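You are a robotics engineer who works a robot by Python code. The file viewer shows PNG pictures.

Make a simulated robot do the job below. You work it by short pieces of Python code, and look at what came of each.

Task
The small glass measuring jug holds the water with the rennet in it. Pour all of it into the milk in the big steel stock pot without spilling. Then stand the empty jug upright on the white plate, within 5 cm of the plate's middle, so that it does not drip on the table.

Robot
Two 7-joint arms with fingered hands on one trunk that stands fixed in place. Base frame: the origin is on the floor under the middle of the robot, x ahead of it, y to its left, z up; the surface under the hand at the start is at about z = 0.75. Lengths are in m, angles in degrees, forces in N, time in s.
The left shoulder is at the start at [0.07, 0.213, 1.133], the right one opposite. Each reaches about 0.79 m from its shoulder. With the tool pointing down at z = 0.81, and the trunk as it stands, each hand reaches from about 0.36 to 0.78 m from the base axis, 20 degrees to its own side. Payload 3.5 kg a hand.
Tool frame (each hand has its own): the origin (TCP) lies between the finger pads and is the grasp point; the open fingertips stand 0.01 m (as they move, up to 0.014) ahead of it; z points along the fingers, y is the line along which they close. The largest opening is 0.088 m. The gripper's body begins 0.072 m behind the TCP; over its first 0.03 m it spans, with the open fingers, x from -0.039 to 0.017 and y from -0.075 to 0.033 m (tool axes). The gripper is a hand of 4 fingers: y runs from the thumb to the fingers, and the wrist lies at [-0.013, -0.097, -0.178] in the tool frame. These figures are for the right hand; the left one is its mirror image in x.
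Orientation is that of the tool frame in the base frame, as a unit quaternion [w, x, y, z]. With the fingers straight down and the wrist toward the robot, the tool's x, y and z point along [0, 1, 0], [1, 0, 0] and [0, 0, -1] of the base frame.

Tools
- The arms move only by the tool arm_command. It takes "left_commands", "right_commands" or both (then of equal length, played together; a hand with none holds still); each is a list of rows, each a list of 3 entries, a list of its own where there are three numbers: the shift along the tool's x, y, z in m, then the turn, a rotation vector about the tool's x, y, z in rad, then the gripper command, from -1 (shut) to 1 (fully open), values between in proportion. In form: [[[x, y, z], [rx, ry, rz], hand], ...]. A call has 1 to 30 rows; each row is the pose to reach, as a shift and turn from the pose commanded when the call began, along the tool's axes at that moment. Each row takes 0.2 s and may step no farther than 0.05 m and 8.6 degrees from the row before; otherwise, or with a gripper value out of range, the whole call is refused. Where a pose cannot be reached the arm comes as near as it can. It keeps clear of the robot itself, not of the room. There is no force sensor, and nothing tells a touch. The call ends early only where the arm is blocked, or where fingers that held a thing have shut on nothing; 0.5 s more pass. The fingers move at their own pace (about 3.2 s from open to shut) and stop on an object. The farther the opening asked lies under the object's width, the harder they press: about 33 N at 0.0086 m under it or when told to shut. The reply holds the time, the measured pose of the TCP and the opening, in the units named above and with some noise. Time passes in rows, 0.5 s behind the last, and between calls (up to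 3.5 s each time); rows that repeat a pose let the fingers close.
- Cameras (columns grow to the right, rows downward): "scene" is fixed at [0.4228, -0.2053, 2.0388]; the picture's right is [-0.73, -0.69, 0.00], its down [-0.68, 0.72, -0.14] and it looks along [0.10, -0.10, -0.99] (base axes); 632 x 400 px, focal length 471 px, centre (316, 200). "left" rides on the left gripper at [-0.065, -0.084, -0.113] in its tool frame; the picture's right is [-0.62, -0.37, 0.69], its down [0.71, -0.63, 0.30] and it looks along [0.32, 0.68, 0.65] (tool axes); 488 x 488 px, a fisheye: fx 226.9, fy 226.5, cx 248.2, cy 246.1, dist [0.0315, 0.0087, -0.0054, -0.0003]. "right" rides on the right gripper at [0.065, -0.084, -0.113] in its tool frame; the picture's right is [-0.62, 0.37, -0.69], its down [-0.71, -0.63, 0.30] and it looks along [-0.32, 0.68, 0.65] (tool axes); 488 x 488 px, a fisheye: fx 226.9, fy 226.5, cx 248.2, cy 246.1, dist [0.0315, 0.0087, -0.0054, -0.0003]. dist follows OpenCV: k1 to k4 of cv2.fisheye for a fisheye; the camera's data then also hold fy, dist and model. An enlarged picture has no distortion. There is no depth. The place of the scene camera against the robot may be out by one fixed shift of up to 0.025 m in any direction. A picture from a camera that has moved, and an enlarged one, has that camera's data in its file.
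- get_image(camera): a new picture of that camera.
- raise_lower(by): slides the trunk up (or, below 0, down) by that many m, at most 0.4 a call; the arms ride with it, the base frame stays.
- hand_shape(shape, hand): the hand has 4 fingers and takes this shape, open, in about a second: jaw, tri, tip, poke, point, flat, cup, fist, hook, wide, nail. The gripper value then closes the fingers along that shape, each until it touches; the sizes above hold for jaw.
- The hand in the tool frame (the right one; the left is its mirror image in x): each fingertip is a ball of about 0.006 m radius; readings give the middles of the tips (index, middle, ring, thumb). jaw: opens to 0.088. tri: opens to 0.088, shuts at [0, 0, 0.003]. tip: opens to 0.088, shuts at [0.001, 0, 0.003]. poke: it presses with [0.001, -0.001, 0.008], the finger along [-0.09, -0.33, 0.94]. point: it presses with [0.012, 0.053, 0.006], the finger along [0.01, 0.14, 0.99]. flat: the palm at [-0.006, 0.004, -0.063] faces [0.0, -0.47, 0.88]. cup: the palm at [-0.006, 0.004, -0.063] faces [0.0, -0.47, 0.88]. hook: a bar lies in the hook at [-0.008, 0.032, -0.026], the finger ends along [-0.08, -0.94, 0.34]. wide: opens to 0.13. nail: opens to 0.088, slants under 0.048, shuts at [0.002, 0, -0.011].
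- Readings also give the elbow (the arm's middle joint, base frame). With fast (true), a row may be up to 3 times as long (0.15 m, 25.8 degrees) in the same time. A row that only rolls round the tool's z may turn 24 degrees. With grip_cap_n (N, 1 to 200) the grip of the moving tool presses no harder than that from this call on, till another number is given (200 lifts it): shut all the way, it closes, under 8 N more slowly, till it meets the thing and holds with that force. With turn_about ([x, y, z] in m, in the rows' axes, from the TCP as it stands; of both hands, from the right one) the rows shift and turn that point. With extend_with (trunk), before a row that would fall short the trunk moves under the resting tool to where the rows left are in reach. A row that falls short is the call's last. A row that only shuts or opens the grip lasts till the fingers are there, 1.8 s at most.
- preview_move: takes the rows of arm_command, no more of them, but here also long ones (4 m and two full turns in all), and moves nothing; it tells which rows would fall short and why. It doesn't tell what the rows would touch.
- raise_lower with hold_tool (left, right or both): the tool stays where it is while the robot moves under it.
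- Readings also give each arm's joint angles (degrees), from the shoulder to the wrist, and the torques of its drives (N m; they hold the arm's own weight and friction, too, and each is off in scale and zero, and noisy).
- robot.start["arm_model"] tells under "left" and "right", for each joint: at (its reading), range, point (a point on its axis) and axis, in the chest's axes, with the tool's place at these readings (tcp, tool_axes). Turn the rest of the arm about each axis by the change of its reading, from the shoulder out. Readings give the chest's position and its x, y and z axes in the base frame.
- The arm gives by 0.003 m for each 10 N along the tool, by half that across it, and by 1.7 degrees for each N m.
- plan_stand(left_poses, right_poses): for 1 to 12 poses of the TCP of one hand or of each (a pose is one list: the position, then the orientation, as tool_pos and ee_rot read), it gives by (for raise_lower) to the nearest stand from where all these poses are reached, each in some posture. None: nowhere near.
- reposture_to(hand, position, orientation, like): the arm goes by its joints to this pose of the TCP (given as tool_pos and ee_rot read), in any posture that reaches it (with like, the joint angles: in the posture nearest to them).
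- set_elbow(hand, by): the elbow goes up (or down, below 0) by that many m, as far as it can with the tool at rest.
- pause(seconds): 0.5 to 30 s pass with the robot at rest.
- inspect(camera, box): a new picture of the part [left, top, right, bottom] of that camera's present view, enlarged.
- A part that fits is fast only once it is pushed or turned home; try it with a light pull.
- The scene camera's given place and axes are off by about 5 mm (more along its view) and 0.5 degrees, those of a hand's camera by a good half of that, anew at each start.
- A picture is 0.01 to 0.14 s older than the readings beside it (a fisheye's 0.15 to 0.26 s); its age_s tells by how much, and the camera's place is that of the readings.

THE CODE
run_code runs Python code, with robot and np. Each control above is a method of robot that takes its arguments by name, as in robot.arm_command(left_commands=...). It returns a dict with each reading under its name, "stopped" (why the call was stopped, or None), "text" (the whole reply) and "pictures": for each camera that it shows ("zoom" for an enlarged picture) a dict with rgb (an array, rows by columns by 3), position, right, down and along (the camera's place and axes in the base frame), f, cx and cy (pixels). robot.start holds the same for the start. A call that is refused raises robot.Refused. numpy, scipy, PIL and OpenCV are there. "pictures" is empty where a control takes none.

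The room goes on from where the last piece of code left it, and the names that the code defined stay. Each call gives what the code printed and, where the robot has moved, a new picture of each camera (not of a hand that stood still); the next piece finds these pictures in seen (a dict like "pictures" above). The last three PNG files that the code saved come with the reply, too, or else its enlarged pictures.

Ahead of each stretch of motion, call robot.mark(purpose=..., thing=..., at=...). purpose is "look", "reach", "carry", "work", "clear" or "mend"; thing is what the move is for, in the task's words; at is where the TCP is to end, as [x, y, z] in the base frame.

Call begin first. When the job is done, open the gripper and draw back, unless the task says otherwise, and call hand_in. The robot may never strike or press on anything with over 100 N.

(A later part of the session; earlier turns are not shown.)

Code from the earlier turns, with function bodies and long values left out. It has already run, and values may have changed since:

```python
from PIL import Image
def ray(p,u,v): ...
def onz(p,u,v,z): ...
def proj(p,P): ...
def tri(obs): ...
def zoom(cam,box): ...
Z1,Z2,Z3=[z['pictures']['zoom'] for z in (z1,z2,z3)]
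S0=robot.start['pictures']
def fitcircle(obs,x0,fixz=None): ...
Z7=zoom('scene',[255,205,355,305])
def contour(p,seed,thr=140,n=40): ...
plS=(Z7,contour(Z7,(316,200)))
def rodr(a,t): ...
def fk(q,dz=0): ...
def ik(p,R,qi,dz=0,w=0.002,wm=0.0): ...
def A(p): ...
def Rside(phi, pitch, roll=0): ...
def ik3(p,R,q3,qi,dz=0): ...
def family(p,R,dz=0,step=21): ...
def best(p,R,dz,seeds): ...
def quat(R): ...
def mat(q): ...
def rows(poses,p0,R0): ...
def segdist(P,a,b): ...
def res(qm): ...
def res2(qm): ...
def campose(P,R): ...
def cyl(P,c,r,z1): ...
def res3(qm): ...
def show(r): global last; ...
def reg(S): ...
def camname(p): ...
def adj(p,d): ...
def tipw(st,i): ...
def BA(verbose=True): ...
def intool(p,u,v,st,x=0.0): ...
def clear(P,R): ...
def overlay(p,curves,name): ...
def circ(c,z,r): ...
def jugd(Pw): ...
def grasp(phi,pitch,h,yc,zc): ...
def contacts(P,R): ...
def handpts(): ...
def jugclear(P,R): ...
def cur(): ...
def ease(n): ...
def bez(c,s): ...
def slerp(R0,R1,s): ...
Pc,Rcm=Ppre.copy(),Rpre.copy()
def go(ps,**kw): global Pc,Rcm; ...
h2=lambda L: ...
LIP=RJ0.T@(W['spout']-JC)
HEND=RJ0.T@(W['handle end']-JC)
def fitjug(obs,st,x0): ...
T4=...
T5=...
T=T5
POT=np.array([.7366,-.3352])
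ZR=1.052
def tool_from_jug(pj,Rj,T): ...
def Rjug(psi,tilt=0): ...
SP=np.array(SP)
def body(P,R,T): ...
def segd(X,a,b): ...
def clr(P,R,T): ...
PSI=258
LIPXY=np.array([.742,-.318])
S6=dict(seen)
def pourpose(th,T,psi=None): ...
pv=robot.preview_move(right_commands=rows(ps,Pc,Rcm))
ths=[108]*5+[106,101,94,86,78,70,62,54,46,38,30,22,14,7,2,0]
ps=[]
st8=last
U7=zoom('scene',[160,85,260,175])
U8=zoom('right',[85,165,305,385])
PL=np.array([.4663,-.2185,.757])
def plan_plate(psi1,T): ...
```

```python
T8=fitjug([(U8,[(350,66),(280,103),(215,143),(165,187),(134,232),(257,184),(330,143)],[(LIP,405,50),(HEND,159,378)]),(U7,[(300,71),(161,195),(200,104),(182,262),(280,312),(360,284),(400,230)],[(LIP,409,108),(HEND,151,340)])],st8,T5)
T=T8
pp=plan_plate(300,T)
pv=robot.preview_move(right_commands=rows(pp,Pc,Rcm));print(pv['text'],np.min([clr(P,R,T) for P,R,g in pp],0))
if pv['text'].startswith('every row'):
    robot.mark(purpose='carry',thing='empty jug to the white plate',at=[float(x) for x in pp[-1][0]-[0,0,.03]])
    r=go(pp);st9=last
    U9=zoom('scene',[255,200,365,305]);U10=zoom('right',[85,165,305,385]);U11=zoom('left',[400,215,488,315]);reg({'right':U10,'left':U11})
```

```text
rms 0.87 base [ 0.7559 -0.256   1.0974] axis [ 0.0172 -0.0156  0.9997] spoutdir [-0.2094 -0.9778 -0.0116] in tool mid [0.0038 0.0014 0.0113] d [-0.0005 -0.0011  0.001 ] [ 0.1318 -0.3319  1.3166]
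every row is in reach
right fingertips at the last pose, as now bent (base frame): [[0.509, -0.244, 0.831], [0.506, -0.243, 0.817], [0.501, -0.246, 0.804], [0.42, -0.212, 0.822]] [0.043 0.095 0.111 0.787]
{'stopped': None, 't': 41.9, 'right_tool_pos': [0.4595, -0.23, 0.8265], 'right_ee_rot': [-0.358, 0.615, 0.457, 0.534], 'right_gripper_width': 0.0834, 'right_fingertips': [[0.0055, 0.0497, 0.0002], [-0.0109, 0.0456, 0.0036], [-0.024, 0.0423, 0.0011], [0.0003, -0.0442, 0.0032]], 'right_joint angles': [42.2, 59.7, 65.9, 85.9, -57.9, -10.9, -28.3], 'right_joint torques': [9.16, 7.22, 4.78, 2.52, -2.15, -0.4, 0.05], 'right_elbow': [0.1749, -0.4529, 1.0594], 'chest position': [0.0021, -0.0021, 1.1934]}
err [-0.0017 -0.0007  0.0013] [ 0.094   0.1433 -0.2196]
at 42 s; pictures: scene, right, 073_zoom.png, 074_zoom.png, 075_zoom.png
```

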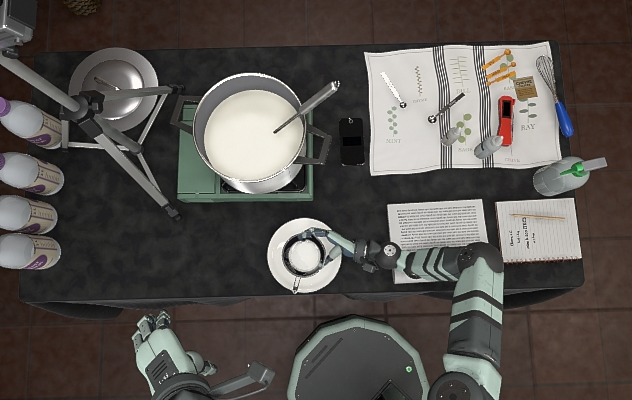

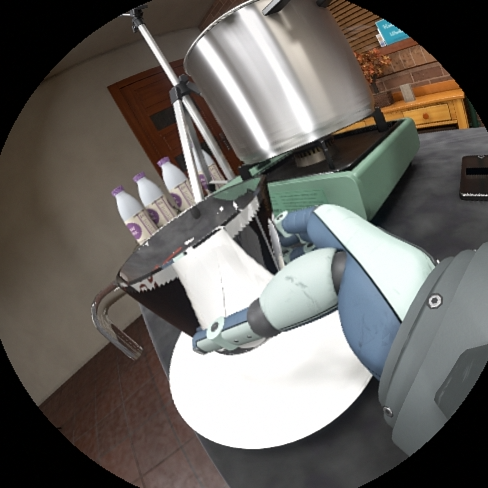

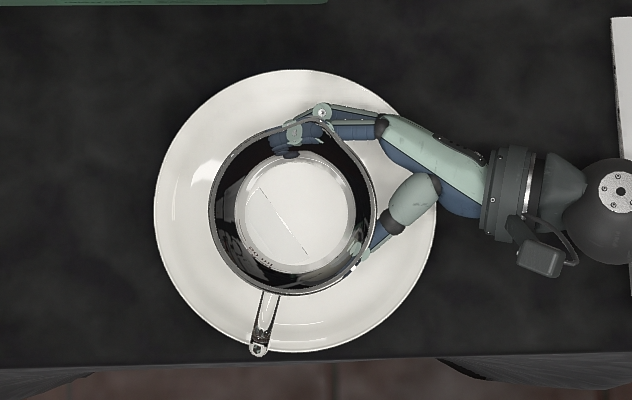

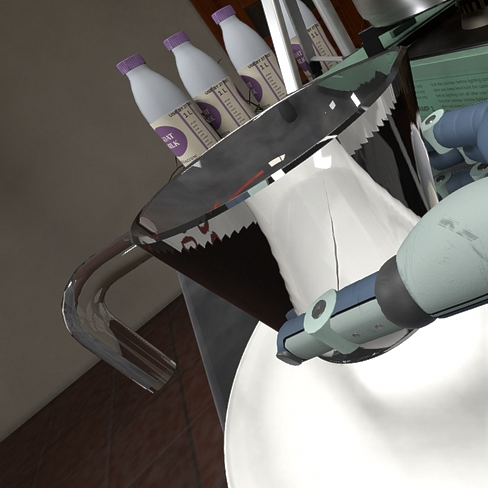

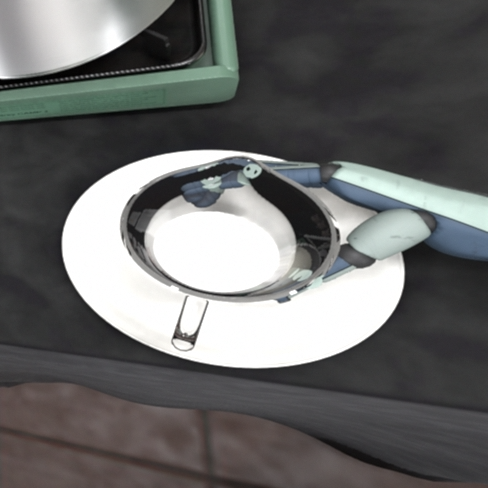

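```python
S9=dict(seen);reg(S9)
plN=(A(S9['right']),[(170,372),(181,417),(210,441),(255,448),(300,438),(340,415),(368,384),(177,342)])
print(fitcircle([(A(Z7),plS[1][::4]),plN],[.466,-.218,.77,.1]))
T9=fitjug([(U10,[(350,66),(280,102),(215,143),(165,188),(135,234),(278,163),(355,99)],[(LIP,403,48),(HEND,162,381)]),(U9,[(212,205),(235,150),(235,267),(292,292),(350,268),(374,210)],[(LIP,318,116),(HEND,259,349)])],st9,T8)
# flat of the plate from the highlight arc seen at the start
print([np.hypot(*(onz(A(Z7),u,v,.757)[:2]-PL[:2])) for u,v in[(316,121),(255,148),(380,150)]])
P,R=tool_from_jug(np.array([.4663,-.2185,.756]),Rjug(300),T9);X=P+SP[:,:3]@R.T
print(np.c_[np.hypot(*(X[:,:2]-PL[:2]).T),X[:,2]-SP[:,3]][(X[:,2]-SP[:,3])<.785])
```

```text
(array([ 0.4671, -0.2189,  0.7671,  0.0993]), np.float64(0.0007056010463638864))
rms 1.67 base [ 0.462  -0.2181  0.7896] axis [0.0259 0.0158 0.9995] spoutdir [ 0.462  -0.8869  0.0021] in tool mid [ 0.0053 -0.0006  0.0123] d [ 0.0014 -0.0028 -0.    ] [-1.9994 -1.5151  1.2807]
[np.float64(0.05391531691184854), np.float64(0.05372934975923042), np.float64(0.05639462456566025)]
[[0.0626 0.7815]
 [0.0496 0.778 ]
 [0.0873 0.7738]
 [0.0692 0.7703]
 [0.057  0.7666]
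 [0.0476 0.764 ]
 [0.0452 0.7847]
 [0.0472 0.7806]
 [0.0761 0.7713]
 [0.0875 0.7677]
 [0.0932 0.7667]
 [0.1014 0.7657]
 [0.1117 0.7647]
 [0.1235 0.7637]
 [0.1431 0.7574]
 [0.1665 0.7593]
 [0.1902 0.7612]
 [0.214  0.7631]]
at 42 s; pictures: none, as the robot has not moved
```

```python
Rrel=slerp(T4[1],T8[1],.25);mid=np.array([.0052,.001,.011]);Tp=(mid-Rrel@[0,0,.04],Rrel)
Pd,Rd=tool_from_jug(np.array([.468,-.2175,.7565]),Rjug(300),Tp);X=Pd+SP[:,:3]@Rd.T
print(Pd,np.c_[np.hypot(*(X[:,:2]-PL[:2]).T),X[:,2]-SP[:,3]][(X[:,2]-SP[:,3])<.783].round(3).tolist())
ps=[(Pc+(Pd-Pc)*s,slerp(Rcm,Rd,min(1,s*1.5)),-1) for s in (.1,.3,.52,.72,.86,.95,1)]
robot.mark(purpose='carry',thing='empty jug onto the white plate',at=[float(x) for x in Pd])
r=go(ps);st10=last
U12=zoom('right',[85,165,305,385]);U13=zoom('left',[400,215,488,315]);U14=zoom('scene',[255,200,365,305]);reg({'right':U12})
```

```text
[ 0.4634 -0.2285  0.7938] [[0.061, 0.782], [0.049, 0.778], [0.085, 0.779], [0.067, 0.773], [0.056, 0.768], [0.046, 0.764], [0.047, 0.783], [0.074, 0.774], [0.086, 0.774], [0.091, 0.773], [0.1, 0.773], [0.11, 0.773], [0.122, 0.773], [0.14, 0.768], [0.164, 0.772], [0.187, 0.776], [0.211, 0.779]]
{'stopped': None, 't': 43.8, 'right_tool_pos': [0.464, -0.2281, 0.7953], 'right_ee_rot': [-0.351, 0.625, 0.468, 0.517], 'right_gripper_width': 0.0839, 'right_fingertips': [[0.0043, 0.05, 0.0006], [-0.0109, 0.0456, 0.0036], [-0.0235, 0.0422, 0.0002], [0.0003, -0.0442, 0.0032]], 'right_joint angles': [40.4, 55.4, 65.8, 78.8, -57.7, -10.8, -27.2], 'right_joint torques': [8.38, 6.83, 4.8, 1.3, -2.3, -0.49, 0.14], 'right_elbow': [0.1844, -0.4386, 1.0422], 'chest position': [0.0021, -0.002, 1.1934]}
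err [0.0006 0.0004 0.0015] [ 0.0357 -0.1565 -0.1037]
at 44 s; pictures: scene, right, 078_zoom.png, 079_zoom.png, 080_zoom.png
```

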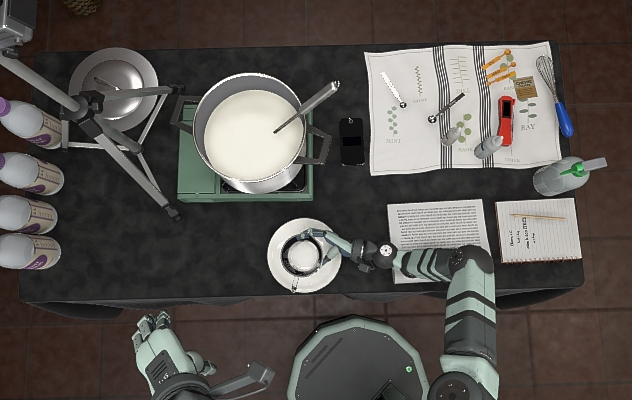

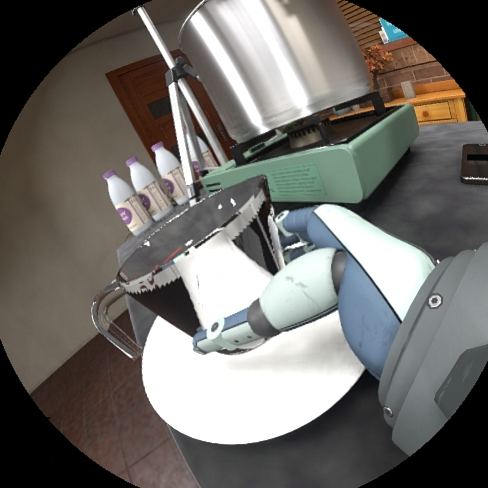

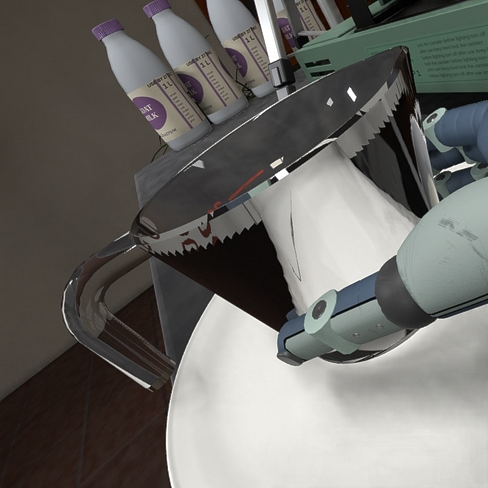

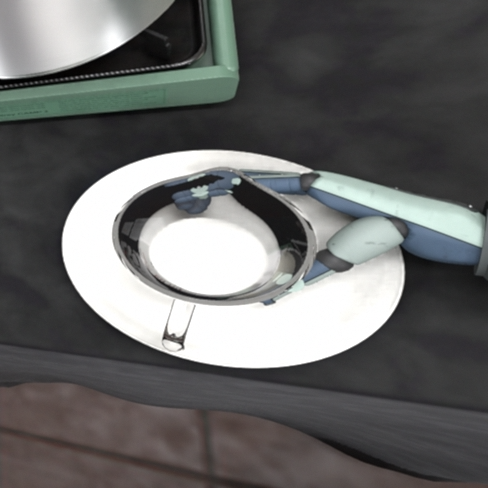

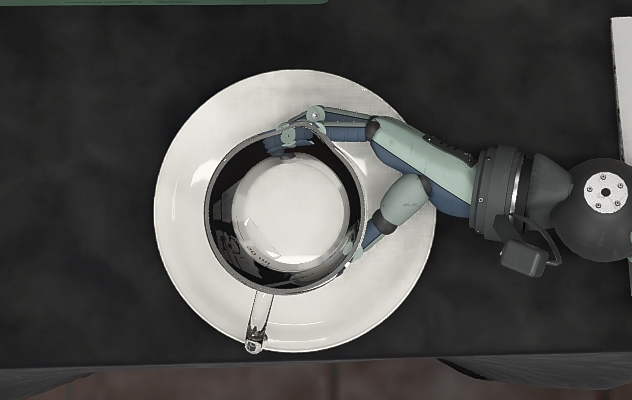

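```python
Pd=Pc-[0,0,.0035]
robot.mark(purpose='carry',thing='empty jug onto the white plate',at=[float(x) for x in Pd])
r=go([(Pc+(Pd-Pc)*s,Rcm,-1) for s in (.5,1)]);st11=last
U15=zoom('right',[85,165,305,385]);U16=zoom('scene',[255,200,365,305]);reg({'right':U15})
```

```text
{'stopped': None, 't': 44.4, 'right_tool_pos': [0.4628, -0.2284, 0.7932], 'right_ee_rot': [-0.351, 0.625, 0.468, 0.517], 'right_gripper_width': 0.0839, 'right_fingertips': [[0.0053, 0.0503, 0.001], [-0.0109, 0.0456, 0.0036], [-0.0232, 0.0409, 0.0013], [0.0003, -0.0442, 0.0032]], 'right_joint angles': [39.9, 54.8, 66.0, 77.6, -58.1, -11.1, -26.7], 'right_joint torques': [7.91, 6.21, 4.29, 0.84, -1.81, -0.31, 0.04], 'right_elbow': [0.1846, -0.438, 1.037], 'chest position': [0.0017, -0.002, 1.1934]}
err [-0.0006  0.0001  0.0029] [ 0.0357 -0.1565 -0.1037]
at 44 s; pictures: scene, 083_zoom.png, 084_zoom.png
```

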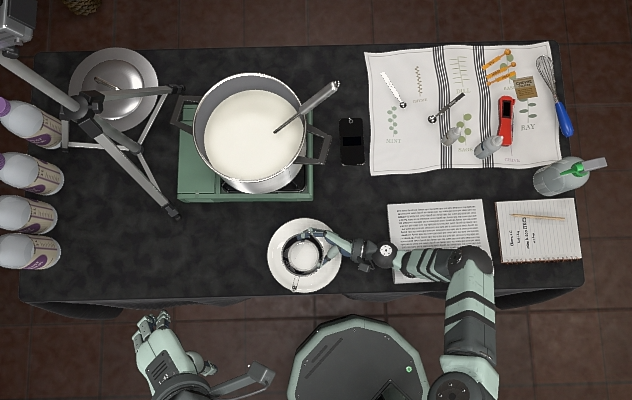

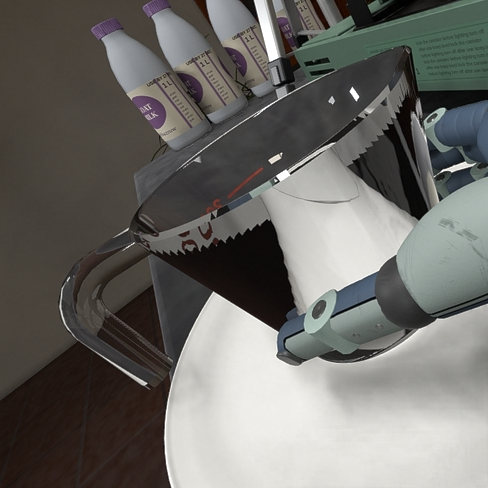

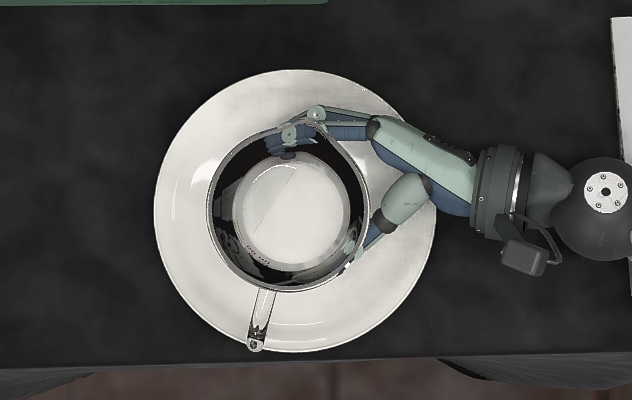

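```python
f=Rcm[:,2]*[1,1,0];f/=np.linalg.norm(f)
P0=Pc+[0,0,.003];P1=P0-f*.12+[0,0,.12]
back=[(bez([P0,P0-f*.08+[0,0,.02],P1],s),Rcm,1) for s in ease(10)]
ps=[(Pc+[0,0,.002],Rcm,-1),(Pc+[0,0,.002],Rcm,.9)]
ps=[(Pc.copy(),Rcm,.9)]
print(robot.preview_move(right_commands=rows(ps+back,Pc,Rcm))['text'])
robot.mark(purpose='clear',thing='empty jug on the white plate',at=[float(x) for x in P1])
r=go(ps)
if r['right_gripper_width']<.108: r=go([(Pc.copy(),Rcm,1)])
if r['right_gripper_width']>=.108:
    r=go(back)
    F1=zoom('scene',[255,205,355,305]);F2=zoom('left',[400,215,488,315]);F3=zoom('scene',[160,50,360,220])
```

```text
every row is in reach
right fingertips at the last pose, as now bent (base frame): [[0.473, -0.356, 0.92], [0.469, -0.356, 0.905], [0.463, -0.359, 0.892], [0.383, -0.325, 0.911]]
{'stopped': None, 't': 46.9, 'right_tool_pos': [0.4633, -0.2295, 0.7892], 'right_ee_rot': [-0.351, 0.625, 0.468, 0.517], 'right_gripper_width': 0.123, 'right_fingertips': [[0.0055, 0.0668, -0.0103], [-0.0097, 0.0682, -0.0081], [-0.023, 0.0684, -0.0107], [0.0009, -0.0687, -0.0098]], 'right_joint angles': [39.7, 54.5, 66.1, 76.9, -58.2, -11.3, -26.3], 'right_joint torques': [7.13, 6.29, 3.74, 0.77, -1.45, -0.24, -0.04], 'right_elbow': [0.1839, -0.4386, 1.0368], 'chest position': [0.0017, -0.0019, 1.1934]}
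err [-0.0001 -0.001  -0.0011] [ 0.0357 -0.1565 -0.1037]
{'stopped': None, 't': 49.2, 'right_tool_pos': [0.424, -0.3425, 0.9121], 'right_ee_rot': [-0.353, 0.626, 0.467, 0.516], 'right_gripper_width': 0.129, 'right_fingertips': [[0.0048, 0.0703, -0.0128], [-0.0088, 0.0714, -0.0106], [-0.023, 0.0713, -0.0143], [0.0003, -0.0698, -0.0121]], 'right_joint angles': [54.9, 84.9, 61.6, 97.0, -49.3, -24.0, -24.0], 'right_joint torques': [5.02, 6.66, 4.39, 0.57, -1.34, -0.26, -0.04], 'right_elbow': [0.1033, -0.5037, 1.1546], 'chest position': [0.0026, -0.0024, 1.1946]}
err [-0.0006 -0.0005 -0.0012] [ 0.1441  0.1218 -0.0705]
at 49 s; pictures: scene, right, 089_zoom.png, 090_zoom.png, 091_zoom.png
```

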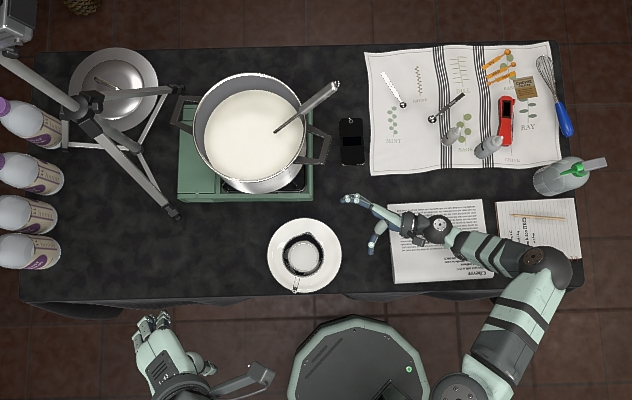

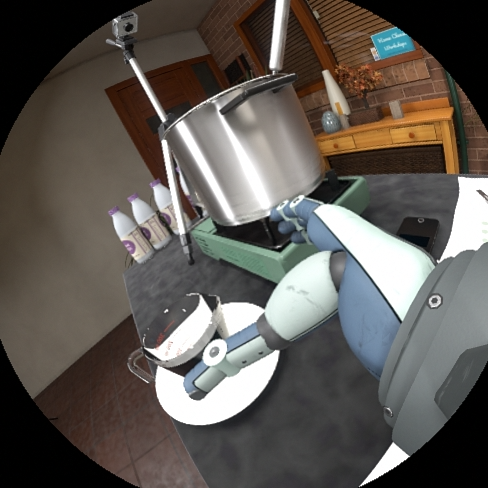

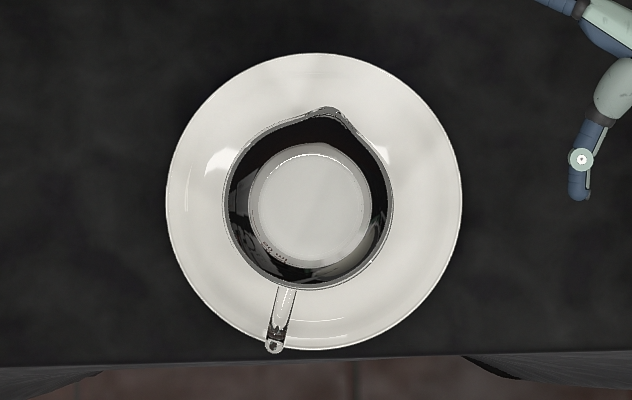

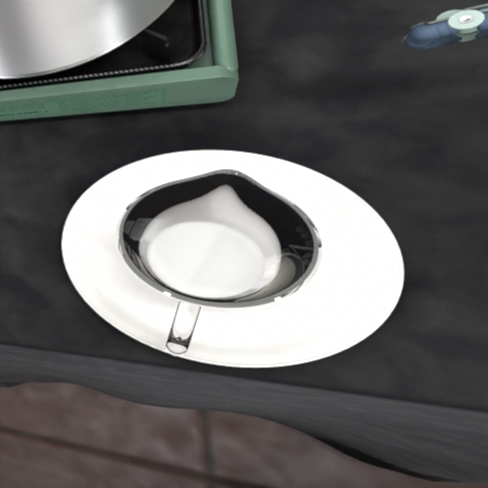

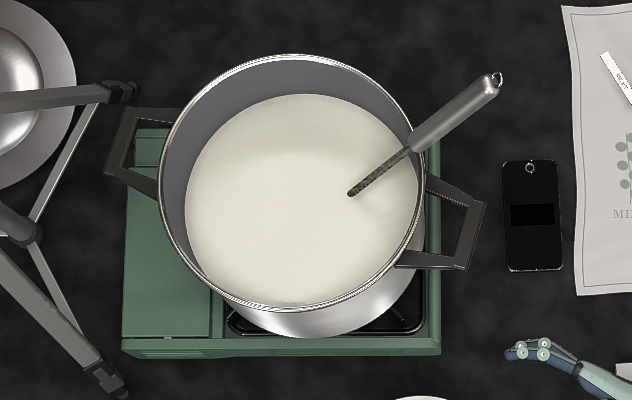

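```python
c,_=fitcircle([(A(F1),[(225,200),(392,205),(250,143),(250,263),(308,287),(368,262)])],[.466,-.218,.84,.054],fixz=.841)
pl,_=fitcircle([(A(F1),[(166,202),(462,202),(315,53),(315,350)])],[.466,-.218,.77,.1],fixz=.769)
print(c,pl,'offset',np.hypot(*(c[:2]-pl[:2])))
Image.fromarray(np.concatenate([np.concatenate([S0['scene']['rgb'],seen['scene']['rgb']],1),np.concatenate([Z3['rgb'],F3['rgb']],1)],0).astype(np.uint8)).save('cmp.png')
```

```text
[ 0.4655 -0.2147  0.84    0.053 ] [ 0.4662 -0.2187  0.77    0.0994] offset 0.00405696235315007
at 49 s; pictures: cmp.png
```

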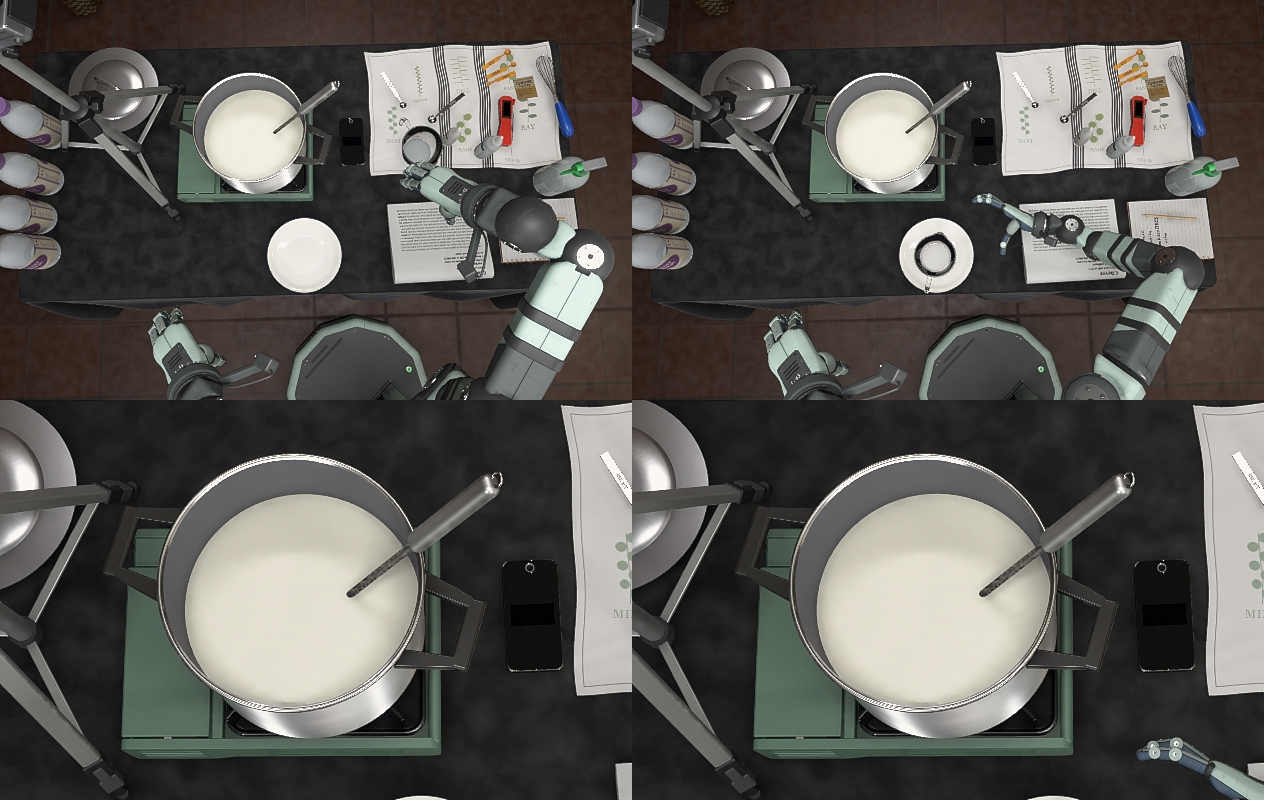

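Request:
hand_in()

```text
Handed in.
```

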